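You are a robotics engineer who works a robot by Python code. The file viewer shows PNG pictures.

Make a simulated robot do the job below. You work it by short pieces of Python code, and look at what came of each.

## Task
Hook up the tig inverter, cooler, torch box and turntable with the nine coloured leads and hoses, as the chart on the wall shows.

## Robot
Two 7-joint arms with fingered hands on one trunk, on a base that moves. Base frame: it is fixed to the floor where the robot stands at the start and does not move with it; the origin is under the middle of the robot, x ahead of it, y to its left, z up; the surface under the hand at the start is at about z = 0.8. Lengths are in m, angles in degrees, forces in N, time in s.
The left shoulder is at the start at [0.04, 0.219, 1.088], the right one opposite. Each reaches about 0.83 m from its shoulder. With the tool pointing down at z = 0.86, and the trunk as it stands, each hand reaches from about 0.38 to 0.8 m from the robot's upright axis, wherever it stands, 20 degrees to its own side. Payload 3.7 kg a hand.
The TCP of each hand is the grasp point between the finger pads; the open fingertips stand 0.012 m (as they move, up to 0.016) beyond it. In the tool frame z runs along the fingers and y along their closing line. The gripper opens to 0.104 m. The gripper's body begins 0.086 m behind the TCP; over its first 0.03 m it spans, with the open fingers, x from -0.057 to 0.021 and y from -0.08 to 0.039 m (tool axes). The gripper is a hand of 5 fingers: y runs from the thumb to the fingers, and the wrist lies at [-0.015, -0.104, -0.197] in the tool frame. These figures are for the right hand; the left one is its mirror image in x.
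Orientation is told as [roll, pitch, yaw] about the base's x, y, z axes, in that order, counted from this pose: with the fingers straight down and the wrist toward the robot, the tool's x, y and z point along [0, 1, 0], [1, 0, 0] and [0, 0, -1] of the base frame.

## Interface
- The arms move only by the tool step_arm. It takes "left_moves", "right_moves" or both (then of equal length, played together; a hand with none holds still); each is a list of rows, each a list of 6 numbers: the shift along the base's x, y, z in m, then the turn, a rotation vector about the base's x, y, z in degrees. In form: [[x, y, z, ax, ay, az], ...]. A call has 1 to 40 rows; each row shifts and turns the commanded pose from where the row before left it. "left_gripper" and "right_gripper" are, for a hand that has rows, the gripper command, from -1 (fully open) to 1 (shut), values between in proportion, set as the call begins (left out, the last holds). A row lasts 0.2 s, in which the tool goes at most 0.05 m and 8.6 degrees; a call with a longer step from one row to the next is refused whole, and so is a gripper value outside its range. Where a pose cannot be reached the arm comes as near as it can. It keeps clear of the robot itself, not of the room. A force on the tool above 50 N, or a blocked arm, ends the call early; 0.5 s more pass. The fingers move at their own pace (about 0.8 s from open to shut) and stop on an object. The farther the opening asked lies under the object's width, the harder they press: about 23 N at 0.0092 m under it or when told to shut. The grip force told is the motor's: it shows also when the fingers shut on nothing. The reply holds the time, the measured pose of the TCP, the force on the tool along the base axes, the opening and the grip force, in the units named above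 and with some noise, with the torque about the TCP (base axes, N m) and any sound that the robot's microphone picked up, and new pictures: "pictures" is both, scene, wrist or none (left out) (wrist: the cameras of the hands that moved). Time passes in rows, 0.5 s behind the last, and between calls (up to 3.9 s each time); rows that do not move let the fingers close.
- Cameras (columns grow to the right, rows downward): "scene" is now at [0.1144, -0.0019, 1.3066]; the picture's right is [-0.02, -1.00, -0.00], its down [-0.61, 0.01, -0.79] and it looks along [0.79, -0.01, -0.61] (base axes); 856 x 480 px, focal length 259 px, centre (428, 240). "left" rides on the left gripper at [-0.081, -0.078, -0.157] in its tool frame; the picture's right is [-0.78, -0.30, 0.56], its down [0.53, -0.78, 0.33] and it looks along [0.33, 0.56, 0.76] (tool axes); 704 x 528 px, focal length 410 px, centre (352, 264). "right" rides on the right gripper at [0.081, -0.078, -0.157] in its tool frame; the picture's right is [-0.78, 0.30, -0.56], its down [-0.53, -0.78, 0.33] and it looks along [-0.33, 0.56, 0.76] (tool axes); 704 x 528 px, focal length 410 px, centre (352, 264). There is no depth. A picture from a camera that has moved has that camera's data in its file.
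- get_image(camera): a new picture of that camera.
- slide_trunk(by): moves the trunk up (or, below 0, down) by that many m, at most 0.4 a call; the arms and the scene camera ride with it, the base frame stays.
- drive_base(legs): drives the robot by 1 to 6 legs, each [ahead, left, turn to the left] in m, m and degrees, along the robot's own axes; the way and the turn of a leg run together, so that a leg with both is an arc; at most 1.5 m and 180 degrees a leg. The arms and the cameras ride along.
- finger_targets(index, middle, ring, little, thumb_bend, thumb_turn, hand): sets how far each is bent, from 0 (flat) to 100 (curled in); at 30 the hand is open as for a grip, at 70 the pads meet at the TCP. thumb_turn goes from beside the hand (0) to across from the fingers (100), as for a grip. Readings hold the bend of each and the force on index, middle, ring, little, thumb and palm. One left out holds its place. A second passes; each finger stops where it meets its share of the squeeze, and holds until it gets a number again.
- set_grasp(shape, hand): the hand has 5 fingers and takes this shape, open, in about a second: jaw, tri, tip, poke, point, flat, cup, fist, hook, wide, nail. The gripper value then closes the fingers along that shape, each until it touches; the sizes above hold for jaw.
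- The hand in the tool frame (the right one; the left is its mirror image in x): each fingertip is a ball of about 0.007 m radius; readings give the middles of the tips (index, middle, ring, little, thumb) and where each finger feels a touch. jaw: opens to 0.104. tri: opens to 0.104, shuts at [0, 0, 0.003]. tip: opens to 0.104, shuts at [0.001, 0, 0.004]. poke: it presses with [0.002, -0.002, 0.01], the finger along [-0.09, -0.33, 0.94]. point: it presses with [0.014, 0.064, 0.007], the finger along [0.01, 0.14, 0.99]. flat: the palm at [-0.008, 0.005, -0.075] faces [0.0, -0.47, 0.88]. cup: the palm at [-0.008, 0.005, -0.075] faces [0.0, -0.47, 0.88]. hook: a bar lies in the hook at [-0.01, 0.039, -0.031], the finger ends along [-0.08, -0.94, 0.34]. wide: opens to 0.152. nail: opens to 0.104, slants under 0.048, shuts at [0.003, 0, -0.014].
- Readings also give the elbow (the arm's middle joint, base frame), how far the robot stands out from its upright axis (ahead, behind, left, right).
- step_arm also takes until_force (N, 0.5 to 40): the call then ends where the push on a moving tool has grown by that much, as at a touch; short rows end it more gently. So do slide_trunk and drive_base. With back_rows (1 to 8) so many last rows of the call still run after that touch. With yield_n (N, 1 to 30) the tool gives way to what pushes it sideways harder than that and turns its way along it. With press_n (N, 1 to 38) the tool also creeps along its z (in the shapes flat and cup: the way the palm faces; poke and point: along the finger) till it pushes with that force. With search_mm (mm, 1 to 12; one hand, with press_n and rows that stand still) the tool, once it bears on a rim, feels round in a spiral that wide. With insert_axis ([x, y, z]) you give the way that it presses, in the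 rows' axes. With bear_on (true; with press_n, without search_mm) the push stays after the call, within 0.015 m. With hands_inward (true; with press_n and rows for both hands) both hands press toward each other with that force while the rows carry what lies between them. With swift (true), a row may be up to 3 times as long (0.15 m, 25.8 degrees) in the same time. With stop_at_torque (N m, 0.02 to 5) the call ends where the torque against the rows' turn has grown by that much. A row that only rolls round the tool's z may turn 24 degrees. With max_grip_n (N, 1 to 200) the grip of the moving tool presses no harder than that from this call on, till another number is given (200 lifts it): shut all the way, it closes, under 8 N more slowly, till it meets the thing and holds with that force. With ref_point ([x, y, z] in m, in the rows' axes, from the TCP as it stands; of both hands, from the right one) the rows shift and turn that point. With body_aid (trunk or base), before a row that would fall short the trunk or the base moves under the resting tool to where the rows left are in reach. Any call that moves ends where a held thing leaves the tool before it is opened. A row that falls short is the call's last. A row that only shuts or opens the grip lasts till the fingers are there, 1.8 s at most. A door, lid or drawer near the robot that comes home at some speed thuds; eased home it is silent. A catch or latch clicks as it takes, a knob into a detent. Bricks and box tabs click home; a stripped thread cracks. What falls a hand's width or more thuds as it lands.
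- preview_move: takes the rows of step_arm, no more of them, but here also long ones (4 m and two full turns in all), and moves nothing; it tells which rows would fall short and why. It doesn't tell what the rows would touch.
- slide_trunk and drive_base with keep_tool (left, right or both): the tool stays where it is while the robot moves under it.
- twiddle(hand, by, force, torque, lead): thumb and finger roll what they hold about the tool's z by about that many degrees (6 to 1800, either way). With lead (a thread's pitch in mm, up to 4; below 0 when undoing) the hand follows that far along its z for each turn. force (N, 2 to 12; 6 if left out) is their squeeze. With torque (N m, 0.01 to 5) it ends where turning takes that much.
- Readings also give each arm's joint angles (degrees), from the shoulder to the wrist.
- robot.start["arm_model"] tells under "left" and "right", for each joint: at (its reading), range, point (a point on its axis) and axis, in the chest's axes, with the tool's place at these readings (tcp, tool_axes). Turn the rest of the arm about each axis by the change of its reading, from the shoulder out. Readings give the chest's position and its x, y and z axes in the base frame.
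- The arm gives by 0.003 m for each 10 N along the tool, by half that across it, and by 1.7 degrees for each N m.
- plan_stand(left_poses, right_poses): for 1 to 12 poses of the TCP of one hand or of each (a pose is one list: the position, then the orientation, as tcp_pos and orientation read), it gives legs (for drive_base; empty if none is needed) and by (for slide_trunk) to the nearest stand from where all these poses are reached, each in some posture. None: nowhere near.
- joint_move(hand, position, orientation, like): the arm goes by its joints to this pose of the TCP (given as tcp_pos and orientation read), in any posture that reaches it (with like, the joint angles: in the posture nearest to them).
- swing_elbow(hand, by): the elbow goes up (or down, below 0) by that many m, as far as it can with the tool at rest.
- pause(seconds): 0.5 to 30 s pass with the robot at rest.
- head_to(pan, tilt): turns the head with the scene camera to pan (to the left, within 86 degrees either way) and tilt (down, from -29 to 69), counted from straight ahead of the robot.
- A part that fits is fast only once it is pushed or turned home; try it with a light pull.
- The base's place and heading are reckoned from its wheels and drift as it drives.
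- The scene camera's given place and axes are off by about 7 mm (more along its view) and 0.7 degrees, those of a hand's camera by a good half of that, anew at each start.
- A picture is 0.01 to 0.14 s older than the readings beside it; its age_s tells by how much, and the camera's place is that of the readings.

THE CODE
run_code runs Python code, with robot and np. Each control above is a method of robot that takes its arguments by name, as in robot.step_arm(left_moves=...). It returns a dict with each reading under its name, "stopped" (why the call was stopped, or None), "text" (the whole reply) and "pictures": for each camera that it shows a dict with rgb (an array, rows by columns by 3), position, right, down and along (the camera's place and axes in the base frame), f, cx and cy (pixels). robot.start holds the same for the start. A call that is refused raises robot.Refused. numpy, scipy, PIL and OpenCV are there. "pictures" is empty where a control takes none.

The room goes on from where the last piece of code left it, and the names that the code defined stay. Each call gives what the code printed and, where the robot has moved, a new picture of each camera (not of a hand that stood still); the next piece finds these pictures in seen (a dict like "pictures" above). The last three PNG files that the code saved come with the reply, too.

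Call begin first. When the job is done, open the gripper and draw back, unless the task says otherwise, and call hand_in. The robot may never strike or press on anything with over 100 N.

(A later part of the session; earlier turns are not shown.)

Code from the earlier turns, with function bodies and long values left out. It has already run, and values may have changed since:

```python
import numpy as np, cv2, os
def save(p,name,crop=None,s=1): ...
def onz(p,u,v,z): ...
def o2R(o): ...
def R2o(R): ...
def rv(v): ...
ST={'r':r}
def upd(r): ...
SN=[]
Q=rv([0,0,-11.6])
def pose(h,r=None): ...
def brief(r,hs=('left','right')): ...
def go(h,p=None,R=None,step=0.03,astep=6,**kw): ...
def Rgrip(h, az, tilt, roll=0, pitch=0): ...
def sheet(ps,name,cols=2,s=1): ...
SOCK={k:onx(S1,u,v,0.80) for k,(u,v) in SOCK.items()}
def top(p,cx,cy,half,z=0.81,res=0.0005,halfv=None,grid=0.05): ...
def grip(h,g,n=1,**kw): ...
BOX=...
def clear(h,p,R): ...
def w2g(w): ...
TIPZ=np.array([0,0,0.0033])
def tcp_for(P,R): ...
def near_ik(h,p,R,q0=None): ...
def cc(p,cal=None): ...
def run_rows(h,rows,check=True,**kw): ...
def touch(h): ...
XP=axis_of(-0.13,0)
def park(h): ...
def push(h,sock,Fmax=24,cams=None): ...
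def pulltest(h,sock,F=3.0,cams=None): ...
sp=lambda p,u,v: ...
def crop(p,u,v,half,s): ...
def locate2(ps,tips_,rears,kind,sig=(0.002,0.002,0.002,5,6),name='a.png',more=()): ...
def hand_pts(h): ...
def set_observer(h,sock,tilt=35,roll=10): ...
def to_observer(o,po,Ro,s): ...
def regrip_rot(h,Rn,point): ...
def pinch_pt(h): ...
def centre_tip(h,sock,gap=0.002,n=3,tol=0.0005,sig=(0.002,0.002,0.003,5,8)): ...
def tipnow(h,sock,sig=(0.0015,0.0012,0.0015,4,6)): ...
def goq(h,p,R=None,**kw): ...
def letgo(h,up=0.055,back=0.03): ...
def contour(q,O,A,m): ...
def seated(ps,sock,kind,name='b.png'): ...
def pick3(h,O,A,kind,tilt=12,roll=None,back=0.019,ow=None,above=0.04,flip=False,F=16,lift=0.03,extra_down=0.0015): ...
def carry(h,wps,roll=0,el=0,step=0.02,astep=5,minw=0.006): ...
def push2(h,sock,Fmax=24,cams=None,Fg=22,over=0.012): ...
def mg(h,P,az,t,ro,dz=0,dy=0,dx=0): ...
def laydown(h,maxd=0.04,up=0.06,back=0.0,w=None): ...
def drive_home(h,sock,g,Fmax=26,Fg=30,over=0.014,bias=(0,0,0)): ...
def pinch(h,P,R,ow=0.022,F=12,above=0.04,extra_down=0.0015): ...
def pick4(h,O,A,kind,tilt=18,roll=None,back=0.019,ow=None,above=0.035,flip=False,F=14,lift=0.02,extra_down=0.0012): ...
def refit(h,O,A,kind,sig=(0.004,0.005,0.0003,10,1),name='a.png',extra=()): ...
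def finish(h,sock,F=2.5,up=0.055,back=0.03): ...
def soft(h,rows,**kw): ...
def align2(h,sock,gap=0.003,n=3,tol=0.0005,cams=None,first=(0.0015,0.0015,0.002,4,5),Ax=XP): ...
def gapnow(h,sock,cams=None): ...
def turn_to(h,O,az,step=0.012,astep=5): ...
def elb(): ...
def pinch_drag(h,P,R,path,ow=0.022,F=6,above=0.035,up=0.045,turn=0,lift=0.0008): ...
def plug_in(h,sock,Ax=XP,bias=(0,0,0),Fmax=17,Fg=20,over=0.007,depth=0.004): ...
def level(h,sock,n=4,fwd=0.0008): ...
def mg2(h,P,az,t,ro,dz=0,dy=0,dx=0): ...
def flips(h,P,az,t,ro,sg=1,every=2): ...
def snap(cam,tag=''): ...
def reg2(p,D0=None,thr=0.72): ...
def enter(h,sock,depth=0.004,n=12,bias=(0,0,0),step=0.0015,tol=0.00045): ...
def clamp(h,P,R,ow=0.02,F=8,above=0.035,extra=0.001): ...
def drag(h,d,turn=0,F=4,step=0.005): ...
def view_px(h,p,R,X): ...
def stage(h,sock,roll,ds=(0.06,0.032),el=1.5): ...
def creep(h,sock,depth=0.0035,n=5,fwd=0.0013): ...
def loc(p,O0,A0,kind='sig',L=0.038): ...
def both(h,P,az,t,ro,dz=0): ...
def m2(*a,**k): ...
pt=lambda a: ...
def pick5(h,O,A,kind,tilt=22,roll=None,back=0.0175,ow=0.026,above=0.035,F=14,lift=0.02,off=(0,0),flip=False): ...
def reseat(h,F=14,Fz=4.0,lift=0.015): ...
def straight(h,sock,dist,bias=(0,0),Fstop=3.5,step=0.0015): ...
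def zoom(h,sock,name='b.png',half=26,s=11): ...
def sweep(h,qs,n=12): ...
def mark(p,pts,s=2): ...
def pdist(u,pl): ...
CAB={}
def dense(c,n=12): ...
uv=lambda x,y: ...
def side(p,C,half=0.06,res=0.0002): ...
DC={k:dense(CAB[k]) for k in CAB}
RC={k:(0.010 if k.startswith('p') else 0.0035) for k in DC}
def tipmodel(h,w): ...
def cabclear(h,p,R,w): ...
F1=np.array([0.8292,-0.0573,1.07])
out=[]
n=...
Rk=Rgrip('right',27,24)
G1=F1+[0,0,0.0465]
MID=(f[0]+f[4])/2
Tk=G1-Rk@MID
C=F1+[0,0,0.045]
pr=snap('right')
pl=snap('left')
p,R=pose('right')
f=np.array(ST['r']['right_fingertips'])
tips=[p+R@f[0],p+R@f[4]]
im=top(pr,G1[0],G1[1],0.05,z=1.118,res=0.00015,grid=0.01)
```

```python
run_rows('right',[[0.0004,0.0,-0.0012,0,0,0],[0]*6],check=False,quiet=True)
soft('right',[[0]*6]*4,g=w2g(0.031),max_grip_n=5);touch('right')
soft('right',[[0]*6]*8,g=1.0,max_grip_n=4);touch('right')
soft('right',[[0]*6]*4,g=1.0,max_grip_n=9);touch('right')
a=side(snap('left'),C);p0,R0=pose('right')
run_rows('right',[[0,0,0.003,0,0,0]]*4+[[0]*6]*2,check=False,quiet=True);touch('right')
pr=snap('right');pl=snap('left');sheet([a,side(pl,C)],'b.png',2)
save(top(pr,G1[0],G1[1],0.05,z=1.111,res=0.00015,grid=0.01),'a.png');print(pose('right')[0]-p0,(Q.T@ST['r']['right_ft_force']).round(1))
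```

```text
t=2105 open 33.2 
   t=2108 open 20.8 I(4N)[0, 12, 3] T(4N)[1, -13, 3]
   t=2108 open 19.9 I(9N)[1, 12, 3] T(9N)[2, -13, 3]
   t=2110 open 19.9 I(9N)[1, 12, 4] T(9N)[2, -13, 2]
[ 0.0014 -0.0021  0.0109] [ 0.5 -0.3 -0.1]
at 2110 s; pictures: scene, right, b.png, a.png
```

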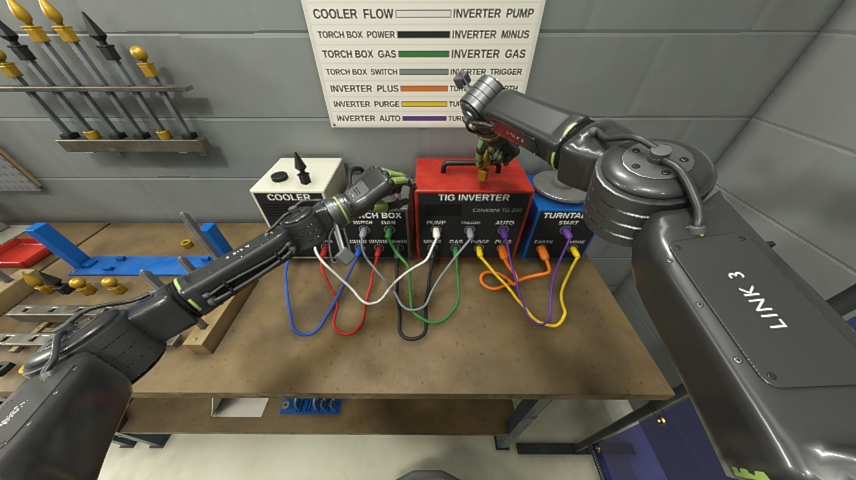

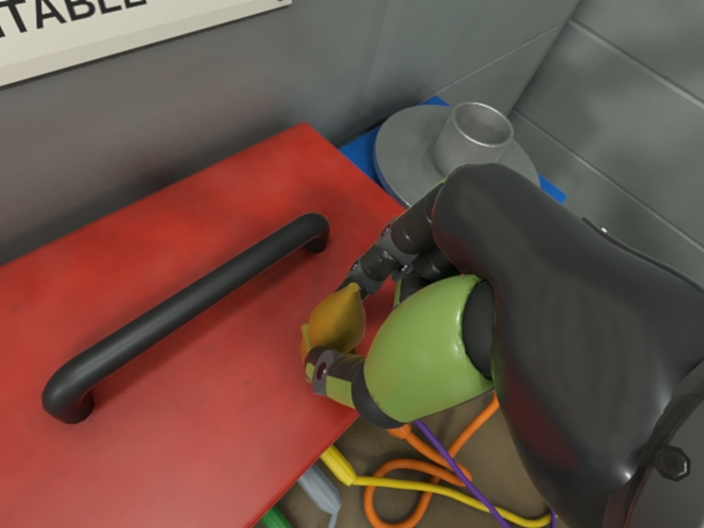

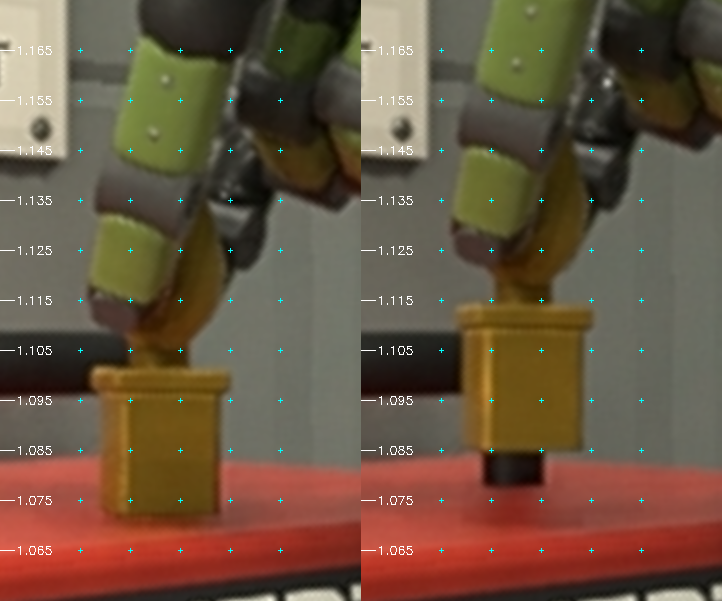

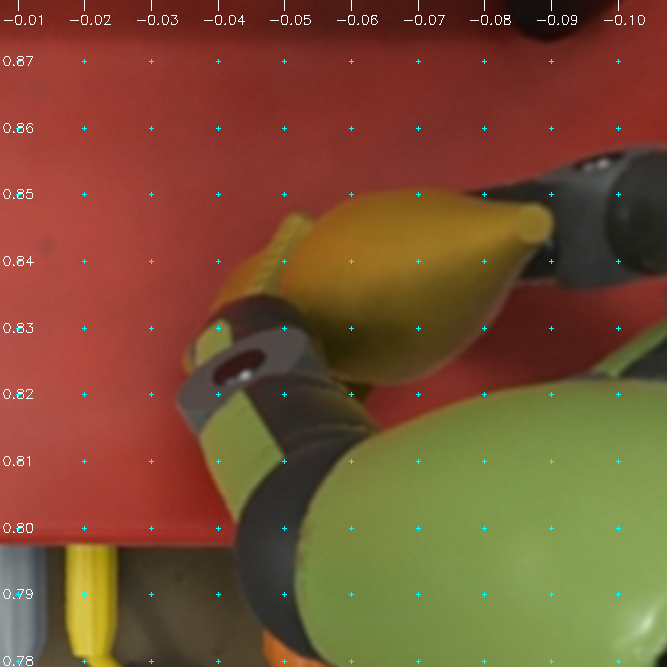

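```python
go('left',np.array([0.60,0.33,1.08]),o2R([20,-40,-85]),quiet=True)
go('left',np.array([0.60,0.335,1.0]),o2R([15,-25,-92]),quiet=True)
pz=pose('right')[0][2]
base_off=R0.T@(np.array([0.8315,-0.0555,1.07])-p0);up_t=R0.T@np.array([0,0,1.]);print(base_off)
def finpose(B,az):
    R=rv([0,0,az-27])@R0;return np.array(B,float)-R@base_off,R
for B,az in (((0.825,-0.056,1.10),27),((0.74,-0.02,1.10),35),((0.68,0.07,1.03),52),((0.662,0.113,0.95),64)):
    p,R=finpose(B,az);print(round(near_ik('right',p,R)[0]),end=' ');go('right',p,R,step=0.015,astep=3,quiet=True);touch('right')
brief(ST['r'])
S1=np.array([0.662,0.113,0.8])
pl=snap('left');pr=snap('right');ps=snap('scene')
col=[S1+[dx,dy,z] for z in (0,0.03,0.06,0.09,0.12,0.15) for dx,dy in ((0,0),)]
save(mark(pl,col),'a.png');save(mark(pr,col),'b.png')
sheet([side(pl,S1+[0,0,0.19]),side(ps,S1+[0,0,0.19])],'c.png',2)
```

```text
[-0.0178 -0.0012  0.0468]
28    t=2119 open 19.2 I(8N)[1, 12, 3] T(8N)[2, -13, 2]
36    t=2121 open 19.2 I(8N)[1, 12, 3] T(8N)[3, -12, 2]
39    t=2123 open 19.7 I(9N)[0, 12, 3] T(8N)[1, -12, 2]
35    t=2125 open 19.7 I(9N)[0, 12, 2] T(8N)[1, -12, 2]
left pos [0.5973 0.3351 1.0012] ori [ 14.9 -25.1 -91.9] F [ 0.4 -0.3  0.5] T [0.05 0.02 0.  ] open 0.0238 gf 0.0 elb [0.28 0.58 1.18] q [76, 61, -86, 78, -30, 60, 79]
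right pos [0.6609 0.1087 0.9988] ori [-0.1  0.  36.9] F [-0.7 -1.  -0.4] T [-0.02  0.01 -0.01] open 0.0197 gf 8.6 elb [ 0.42 -0.21  1.22] q [91, 19, -96, 80, -108, 52, -148]
at 2125 s; pictures: scene, right, left, a.png, b.png, c.png
```

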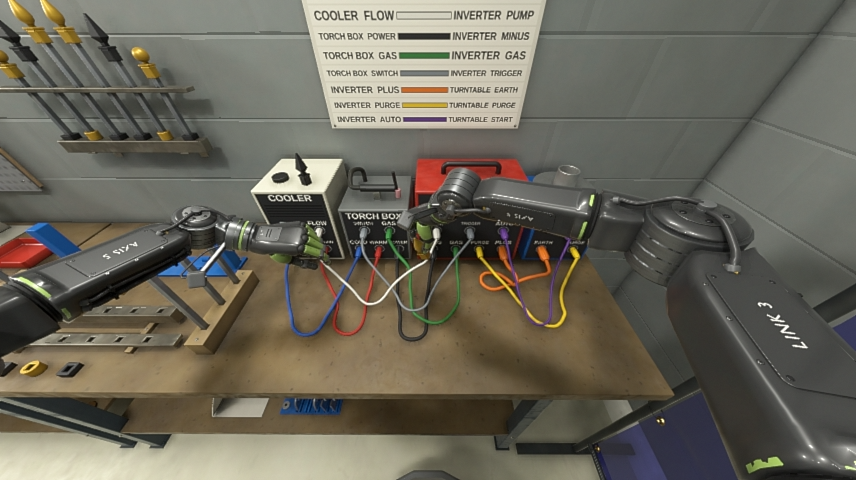

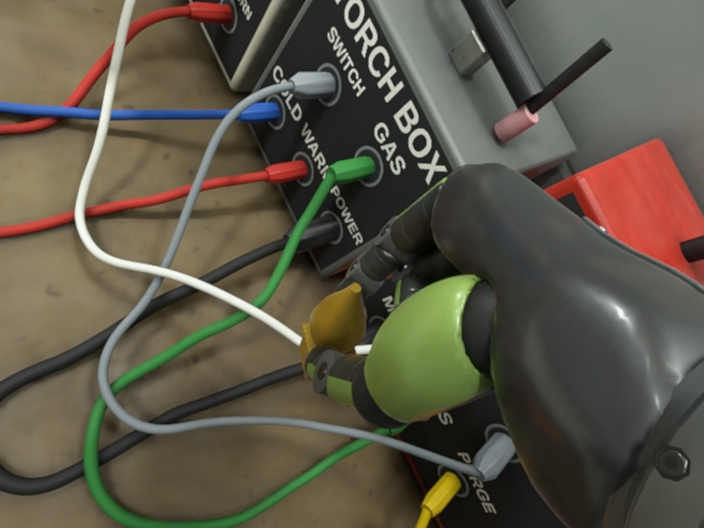

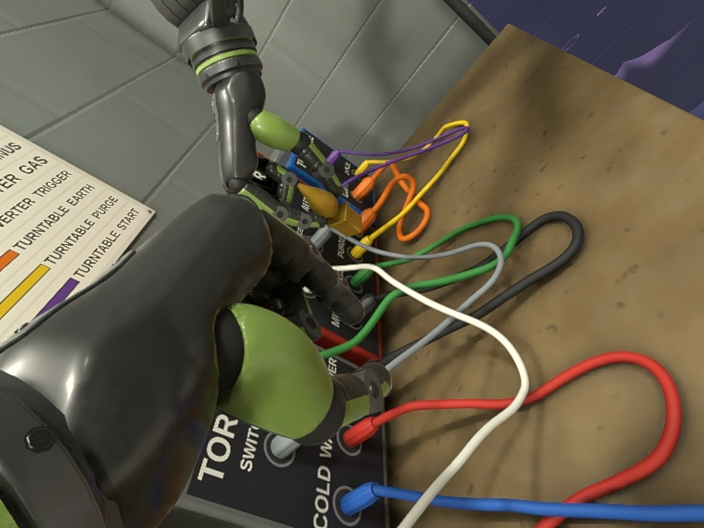

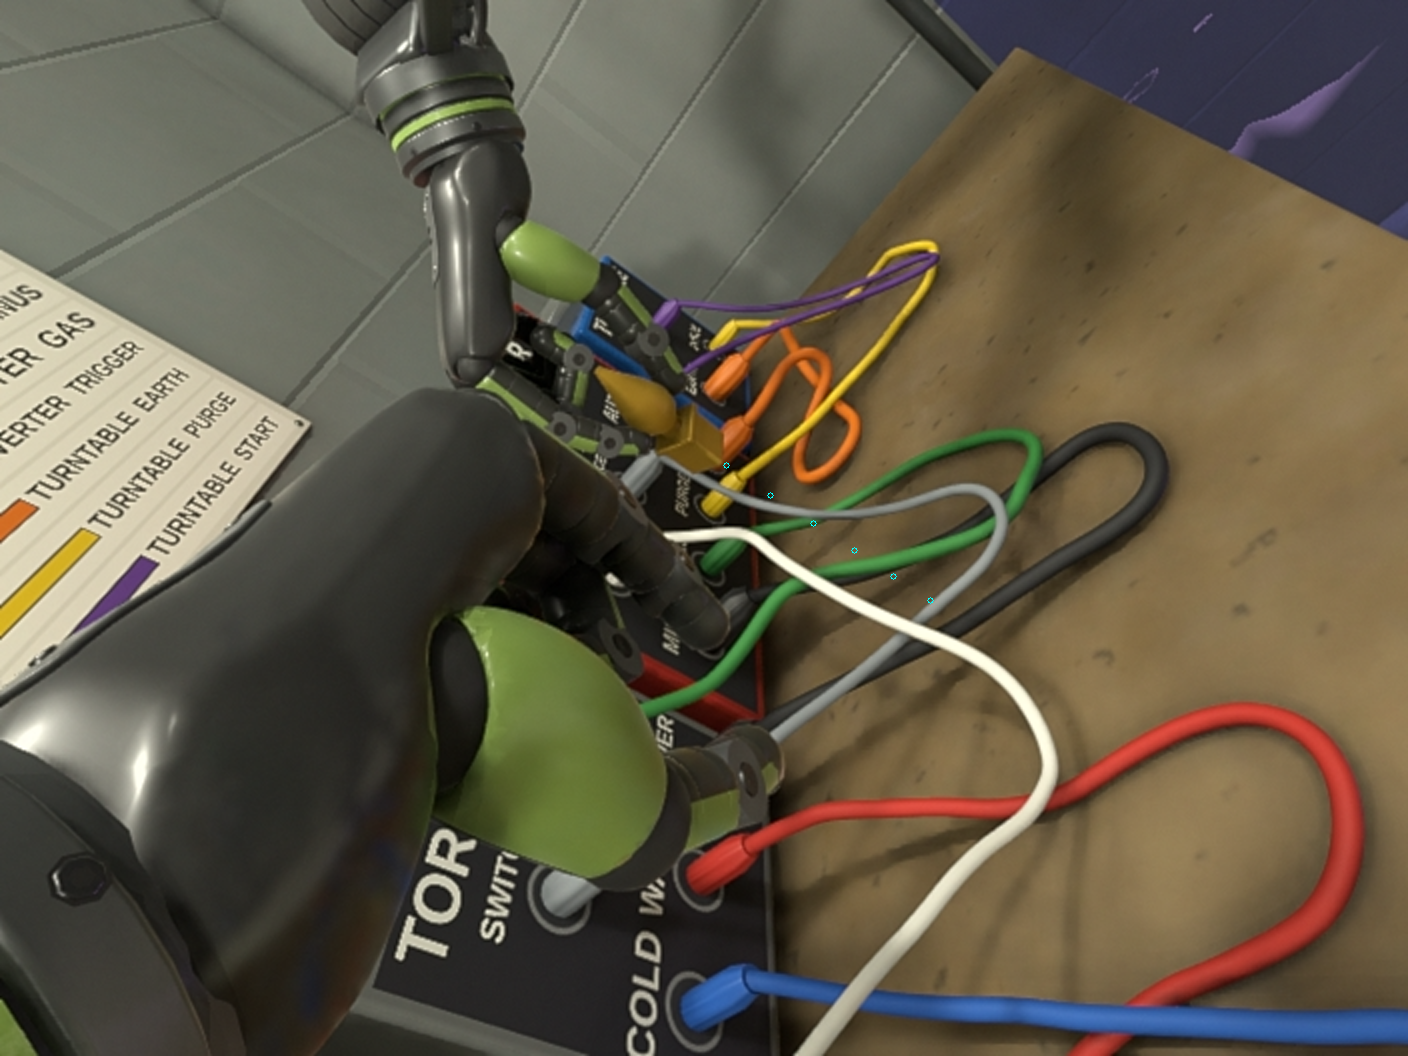

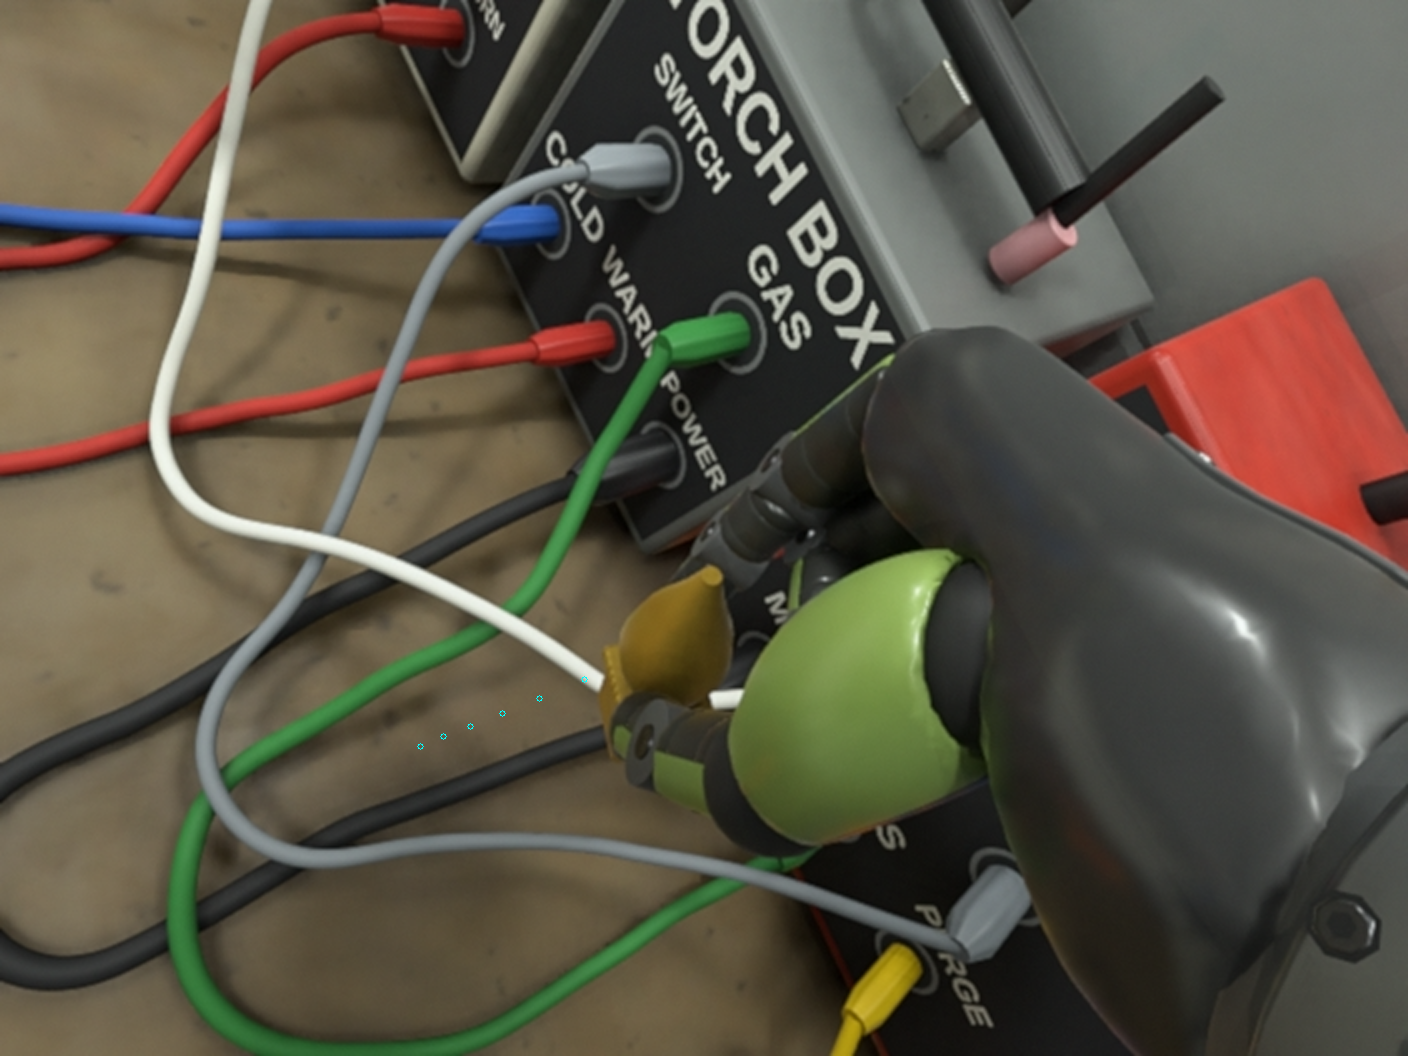

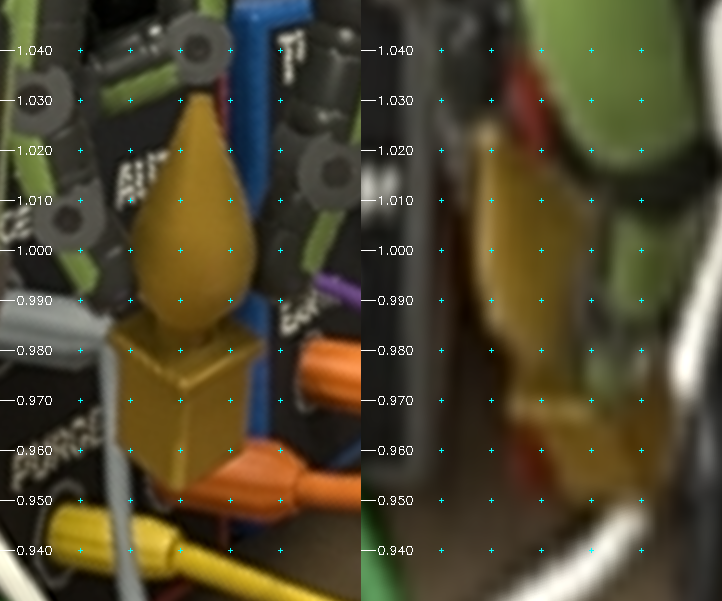

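```python
Rpick=R0.copy();R0=np.array([[0,1,0],[1,0,0],[0,0,-1.]])
import types
mine=set('p0 C G1 MID A1 A3 V S col out F1 side mark dense loc both sweep zoom straight pt L T0 DC RC CAB m2 m2_ m1 q1 q2 qn qt E1 E2 w Ft pw Rw S1 Rk Tk Rl Rp Rr Ro po pts allp uv im ims res u f n o a b c d g h k m p q r s t y z O A R T P E W az tips pz up_t base_off pdist'.split())
def names(co):
    import dis
    s={i.argval for i in dis.get_instructions(co) if i.opname in('LOAD_GLOBAL','LOAD_NAME')}
    for c_ in co.co_consts:
        if isinstance(c_,types.CodeType): s|=names(c_)
    return s
for nm,fn in list(globals().items()):
    if isinstance(fn,types.FunctionType) and fn.__globals__ is globals():
        u_=names(fn.__code__)
        if 'R0' in u_ or u_&mine: print(nm,sorted(u_&(mine|{'R0'})))
print(R2o(Rpick),pose('right'));brief(ST['r']);print(ST['r']['right_orientation'])
```

```text
o2R ['R0']
R2o ['R0']
uv ['S']
pt ['L', 'T0']
cabclear ['DC', 'RC']
finpose ['R0', 'base_off']
[ 23.8  -0.1 -63.2] (array([0.6609, 0.1087, 0.9988]), array([[-0.6004,  0.7997,  0.001 ],
       [ 0.7997,  0.6004, -0.0014],
       [-0.0017,  0.    , -1.    ]]))
left pos [0.5973 0.3351 1.0012] ori [ 14.9 -25.1 -91.9] F [ 0.4 -0.3  0.5] T [0.05 0.02 0.  ] open 0.0238 gf 0.0 elb [0.28 0.58 1.18] q [76, 61, -86, 78, -30, 60, 79]
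right pos [0.6609 0.1087 0.9988] ori [-0.1  0.  36.9] F [-0.7 -1.  -0.4] T [-0.02  0.01 -0.01] open 0.0197 gf 8.6 elb [ 0.42 -0.21  1.22] q [91, 19, -96, 80, -108, 52, -148]
[-0.1, 0.0, 25.3]
at 2125 s; pictures: none, as the robot has not moved
```

```python
def finpose(B,az):
    R=rv([0,0,az-27])@Rpick;return np.array(B,float)-R@base_off,R
p,R=finpose((0.662,0.113,0.95),64);print(near_ik('right',p,R))
go('right',p,R,step=0.015,astep=3,quiet=True);touch('right');brief(ST['r'])
pl=snap('left');pr=snap('right');ps=snap('scene')
sheet([side(pl,S1+[0,0,0.19]),side(ps,S1+[0,0,0.19])],'c.png',2)
save(mark(pr,col),'b.png')
```

```text
(np.float64(35.49691645093418), array([  97.6654,   15.2369, -109.0494,   91.3368, -128.5031,   65.2983,  -54.6594]), array([ 0.4303, -0.1914,  1.2584]))
   t=2130 open 19.5 I(8N)[1, 12, 3] T(9N)[1, -12, 2]
left pos [0.5973 0.3351 1.0012] ori [ 14.9 -25.1 -91.9] F [-0.2  0.1  0.4] T [-0.    0.01 -0.01] open 0.0238 gf 0.1 elb [0.28 0.58 1.19] q [78, 61, -88, 78, -29, 60, 79]
right pos [0.6589 0.1107 1.0005] ori [ 23.9   0.2 -26. ] F [0.1 0.3 0.1] T [ 0.03 -0.01  0.02] open 0.0195 gf 8.8 elb [ 0.42 -0.2   1.2 ] q [87, 18, -93, 92, -136, 75, -64]
at 2130 s; pictures: scene, right, c.png, b.png
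```

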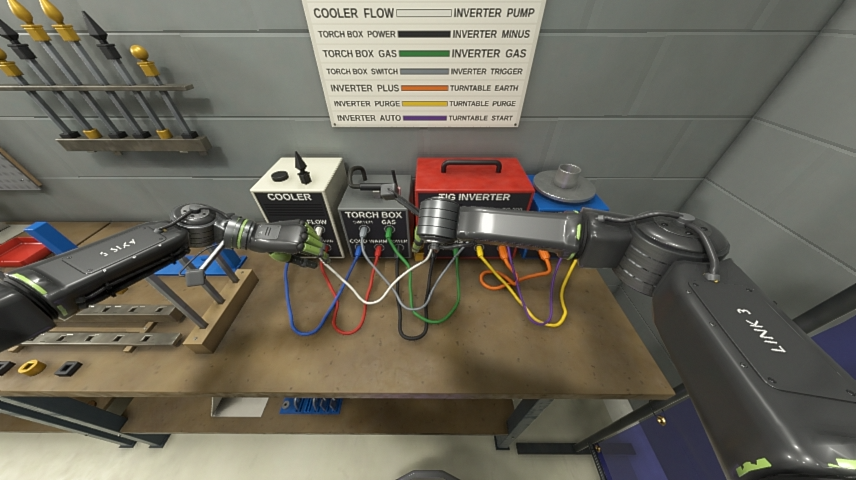

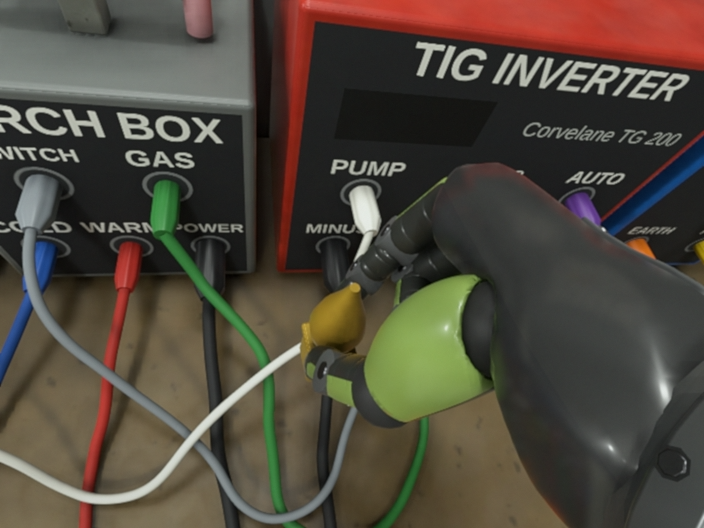

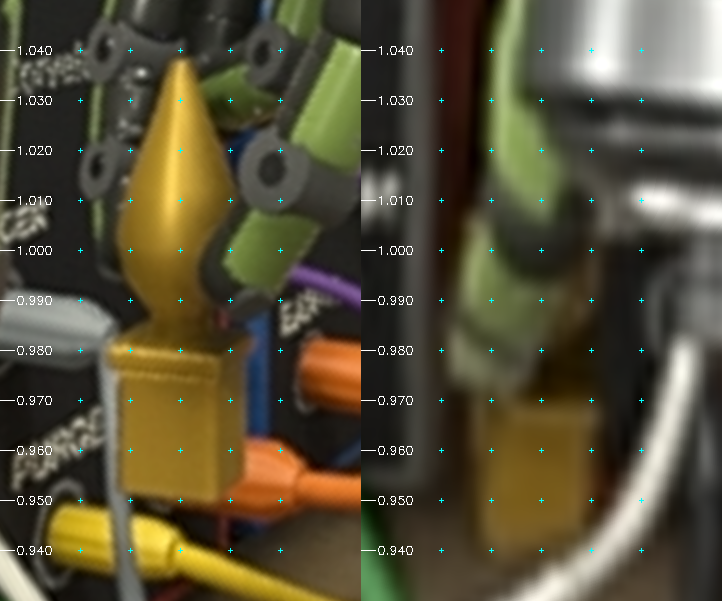

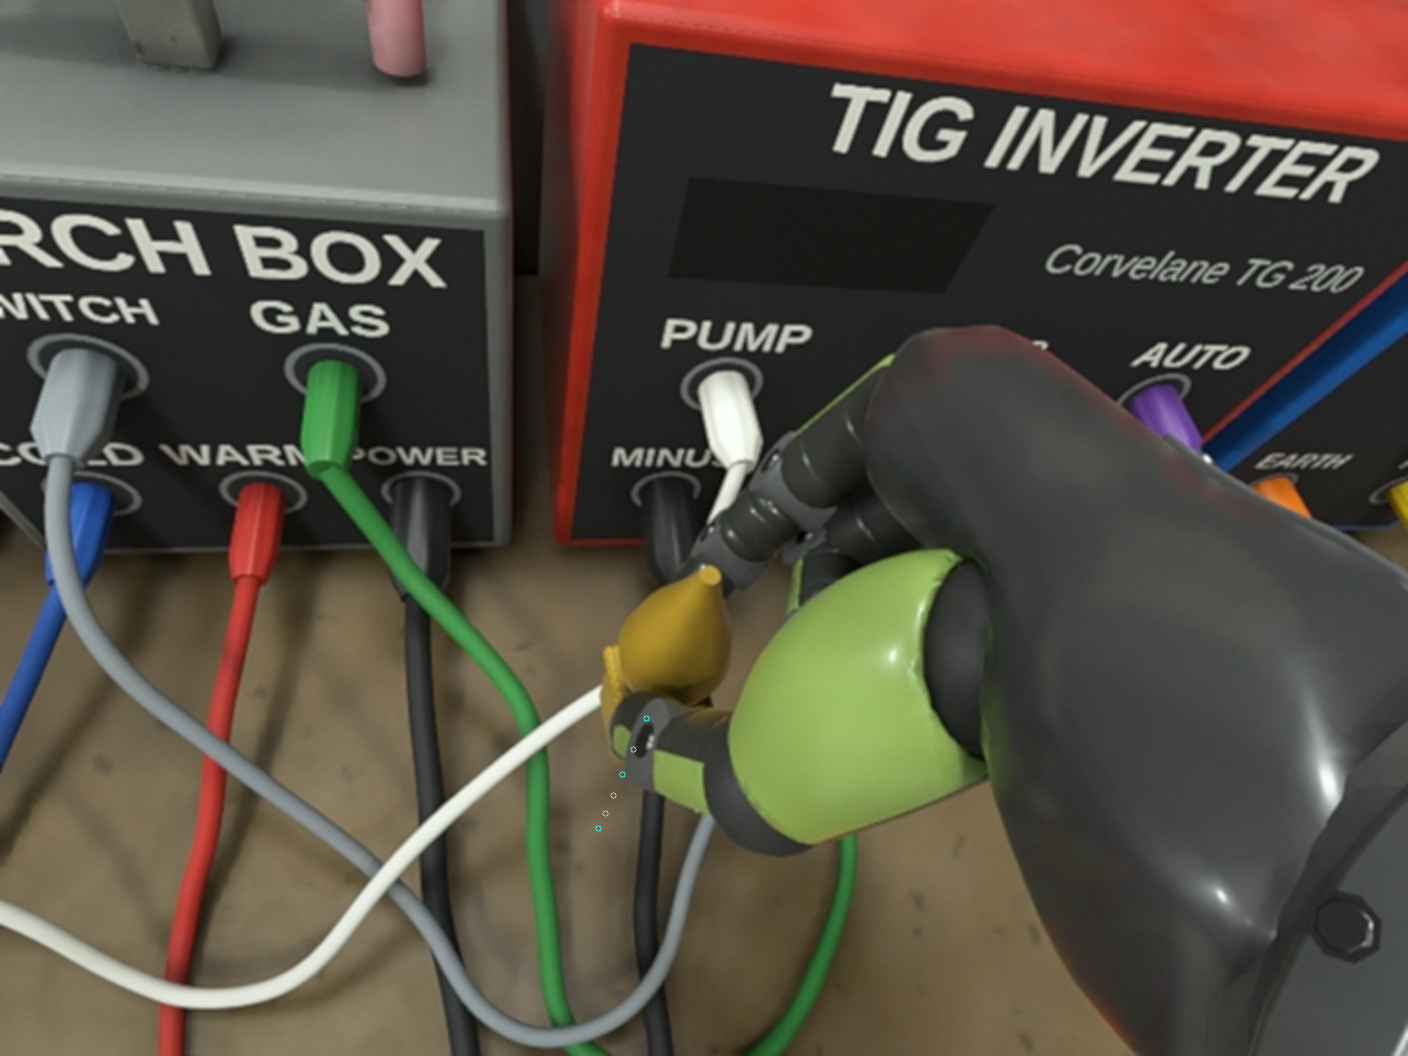

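```python
ims=[]
for z in (0.885,0.85,0.82):
    p,R=finpose((0.6625,0.1135,z),64);r=go('right',p,R,step=0.008,quiet=True,until_force=3);print(z,(Q.T@r['right_ft_force']).round(1),r['stopped'],end='');touch('right')
    ims.append(snap('right'));ims.append(snap('left'))
    if r['stopped']:break
sheet(ims,'a.png',2)
sheet([side(ims[-1],S1+[0,0,0.055],half=0.07),side(snap('scene'),S1+[0,0,0.055],half=0.07)],'c.png',2)
```

```text
0.885 [-0.9 -0.5 -0.6] None   t=2134 open 19.5 I(9N)[1, 12, 3] T(8N)[1, -12, 2]
0.85 [-0.   0.6 -0.4] None   t=2136 open 19.0 I(9N)[1, 12, 3] T(8N)[2, -12, 2]
0.82 [-0.5  0.6 -0.2] None   t=2138 open 18.5 I(8N)[1, 12, 4] T(8N)[2, -12, 3]
at 2137 s; pictures: scene, right, a.png, c.png
```

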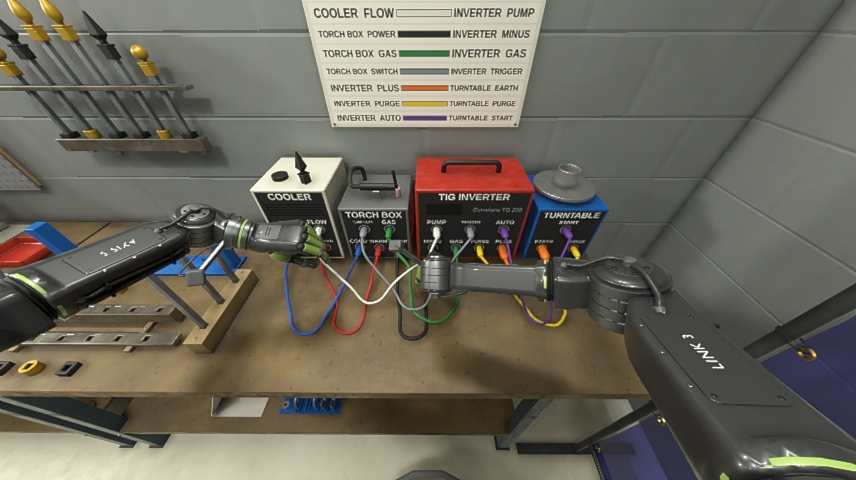

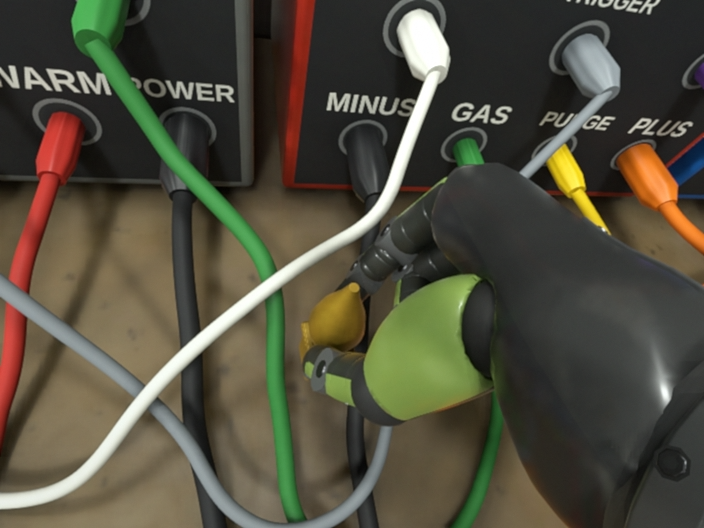

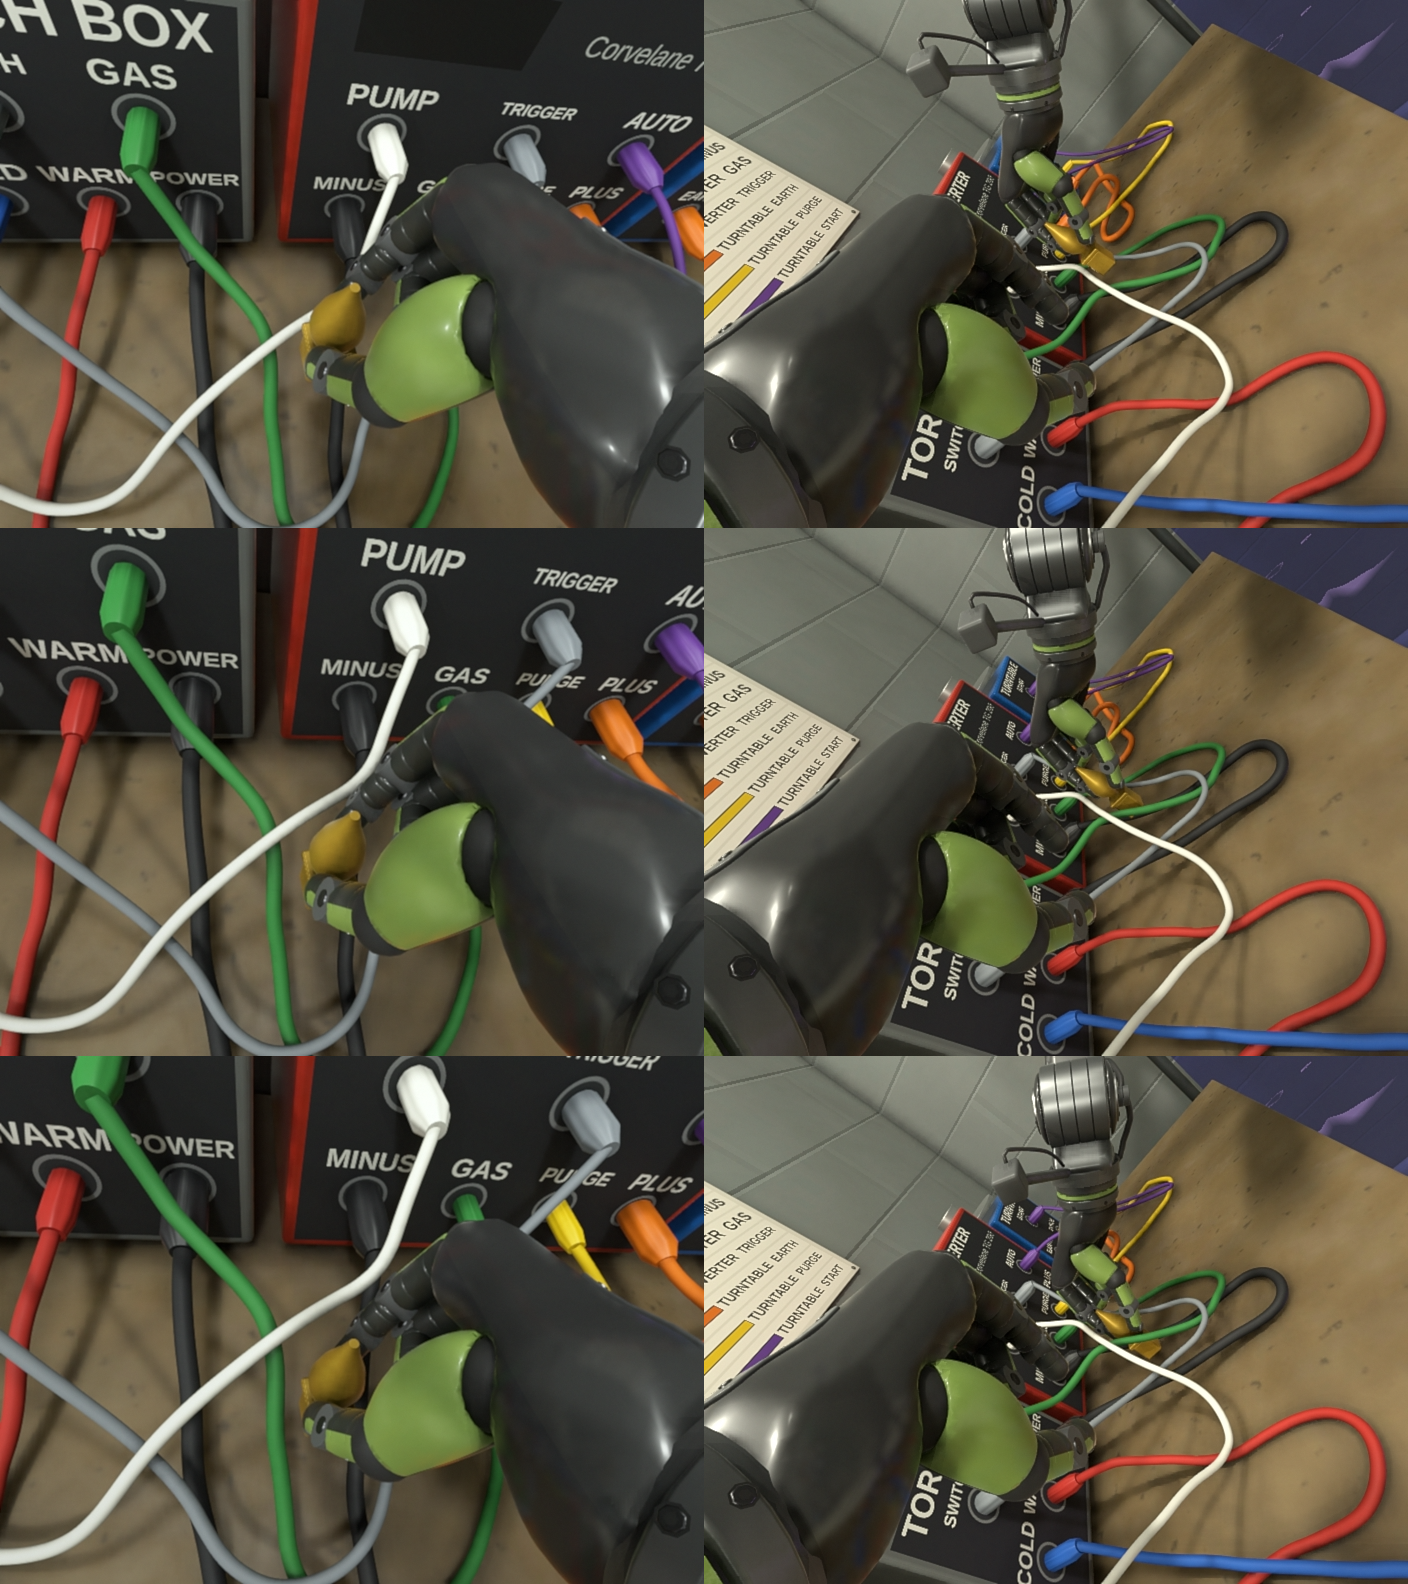

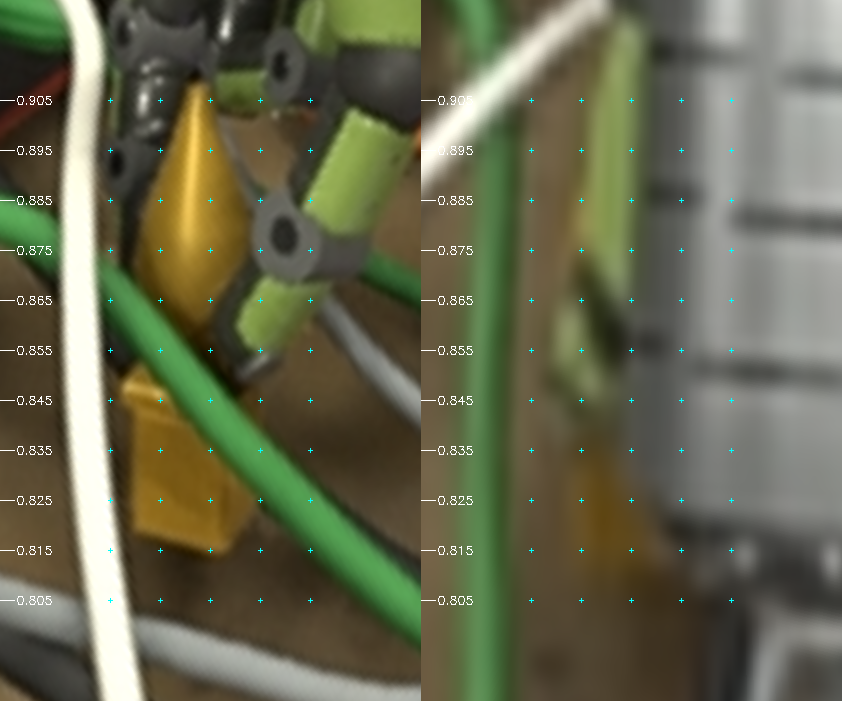

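```python
r=run_rows('right',[[0,0,-0.002,0,0,0]]*13,until_force=2.0,check=False,quiet=True);p,R=pose('right');print(r['stopped'],p+R@base_off,(Q.T@r['right_ft_force']).round(1));touch('right')
upd(robot.pause(seconds=0.5));print((Q.T@ST['r']['right_ft_force']).round(1))
a=side(snap('left'),S1+[0,0,0.05],half=0.07)
if abs((p+R@base_off)[2]-0.8)<0.005:
    soft('right',[[0]*6]*3,g=1.0,max_grip_n=3)
    soft('right',[[0]*6]*4,g=w2g(0.030));soft('right',[[0]*6]*3,g=w2g(0.036));touch('right')
    b=side(snap('left'),S1+[0,0,0.05],half=0.07);pr1=snap('right')
    d=np.array([-0.15*np.cos(np.radians(64)),-0.15*np.sin(np.radians(64)),1.0])
    r=run_rows('right',[list(d*0.005)+[0,0,0]]*12+[list(d*0.012)+[0,0,0]]*5,check=False,quiet=True)
    sheet([a,b,side(snap('left'),S1+[0,0,0.05],half=0.07)],'c.png',3);save(pr1,'a.png')
```

```text
stopped in row 13 (right hand): the force on the tool changed by as much as was asked; the commanded pose now lies on the row's line, as far along as the tool got [0.6637 0.1134 0.7982] [1.2 0.8 0. ]
   t=2141 open 19.6 I(9N)[1, 12, 3] T(9N)[2, -12, 1]
[ 0.4 -0.3  1.2]
   t=2145 open 33.0
at 2149 s; pictures: scene, right, c.png, a.png
```

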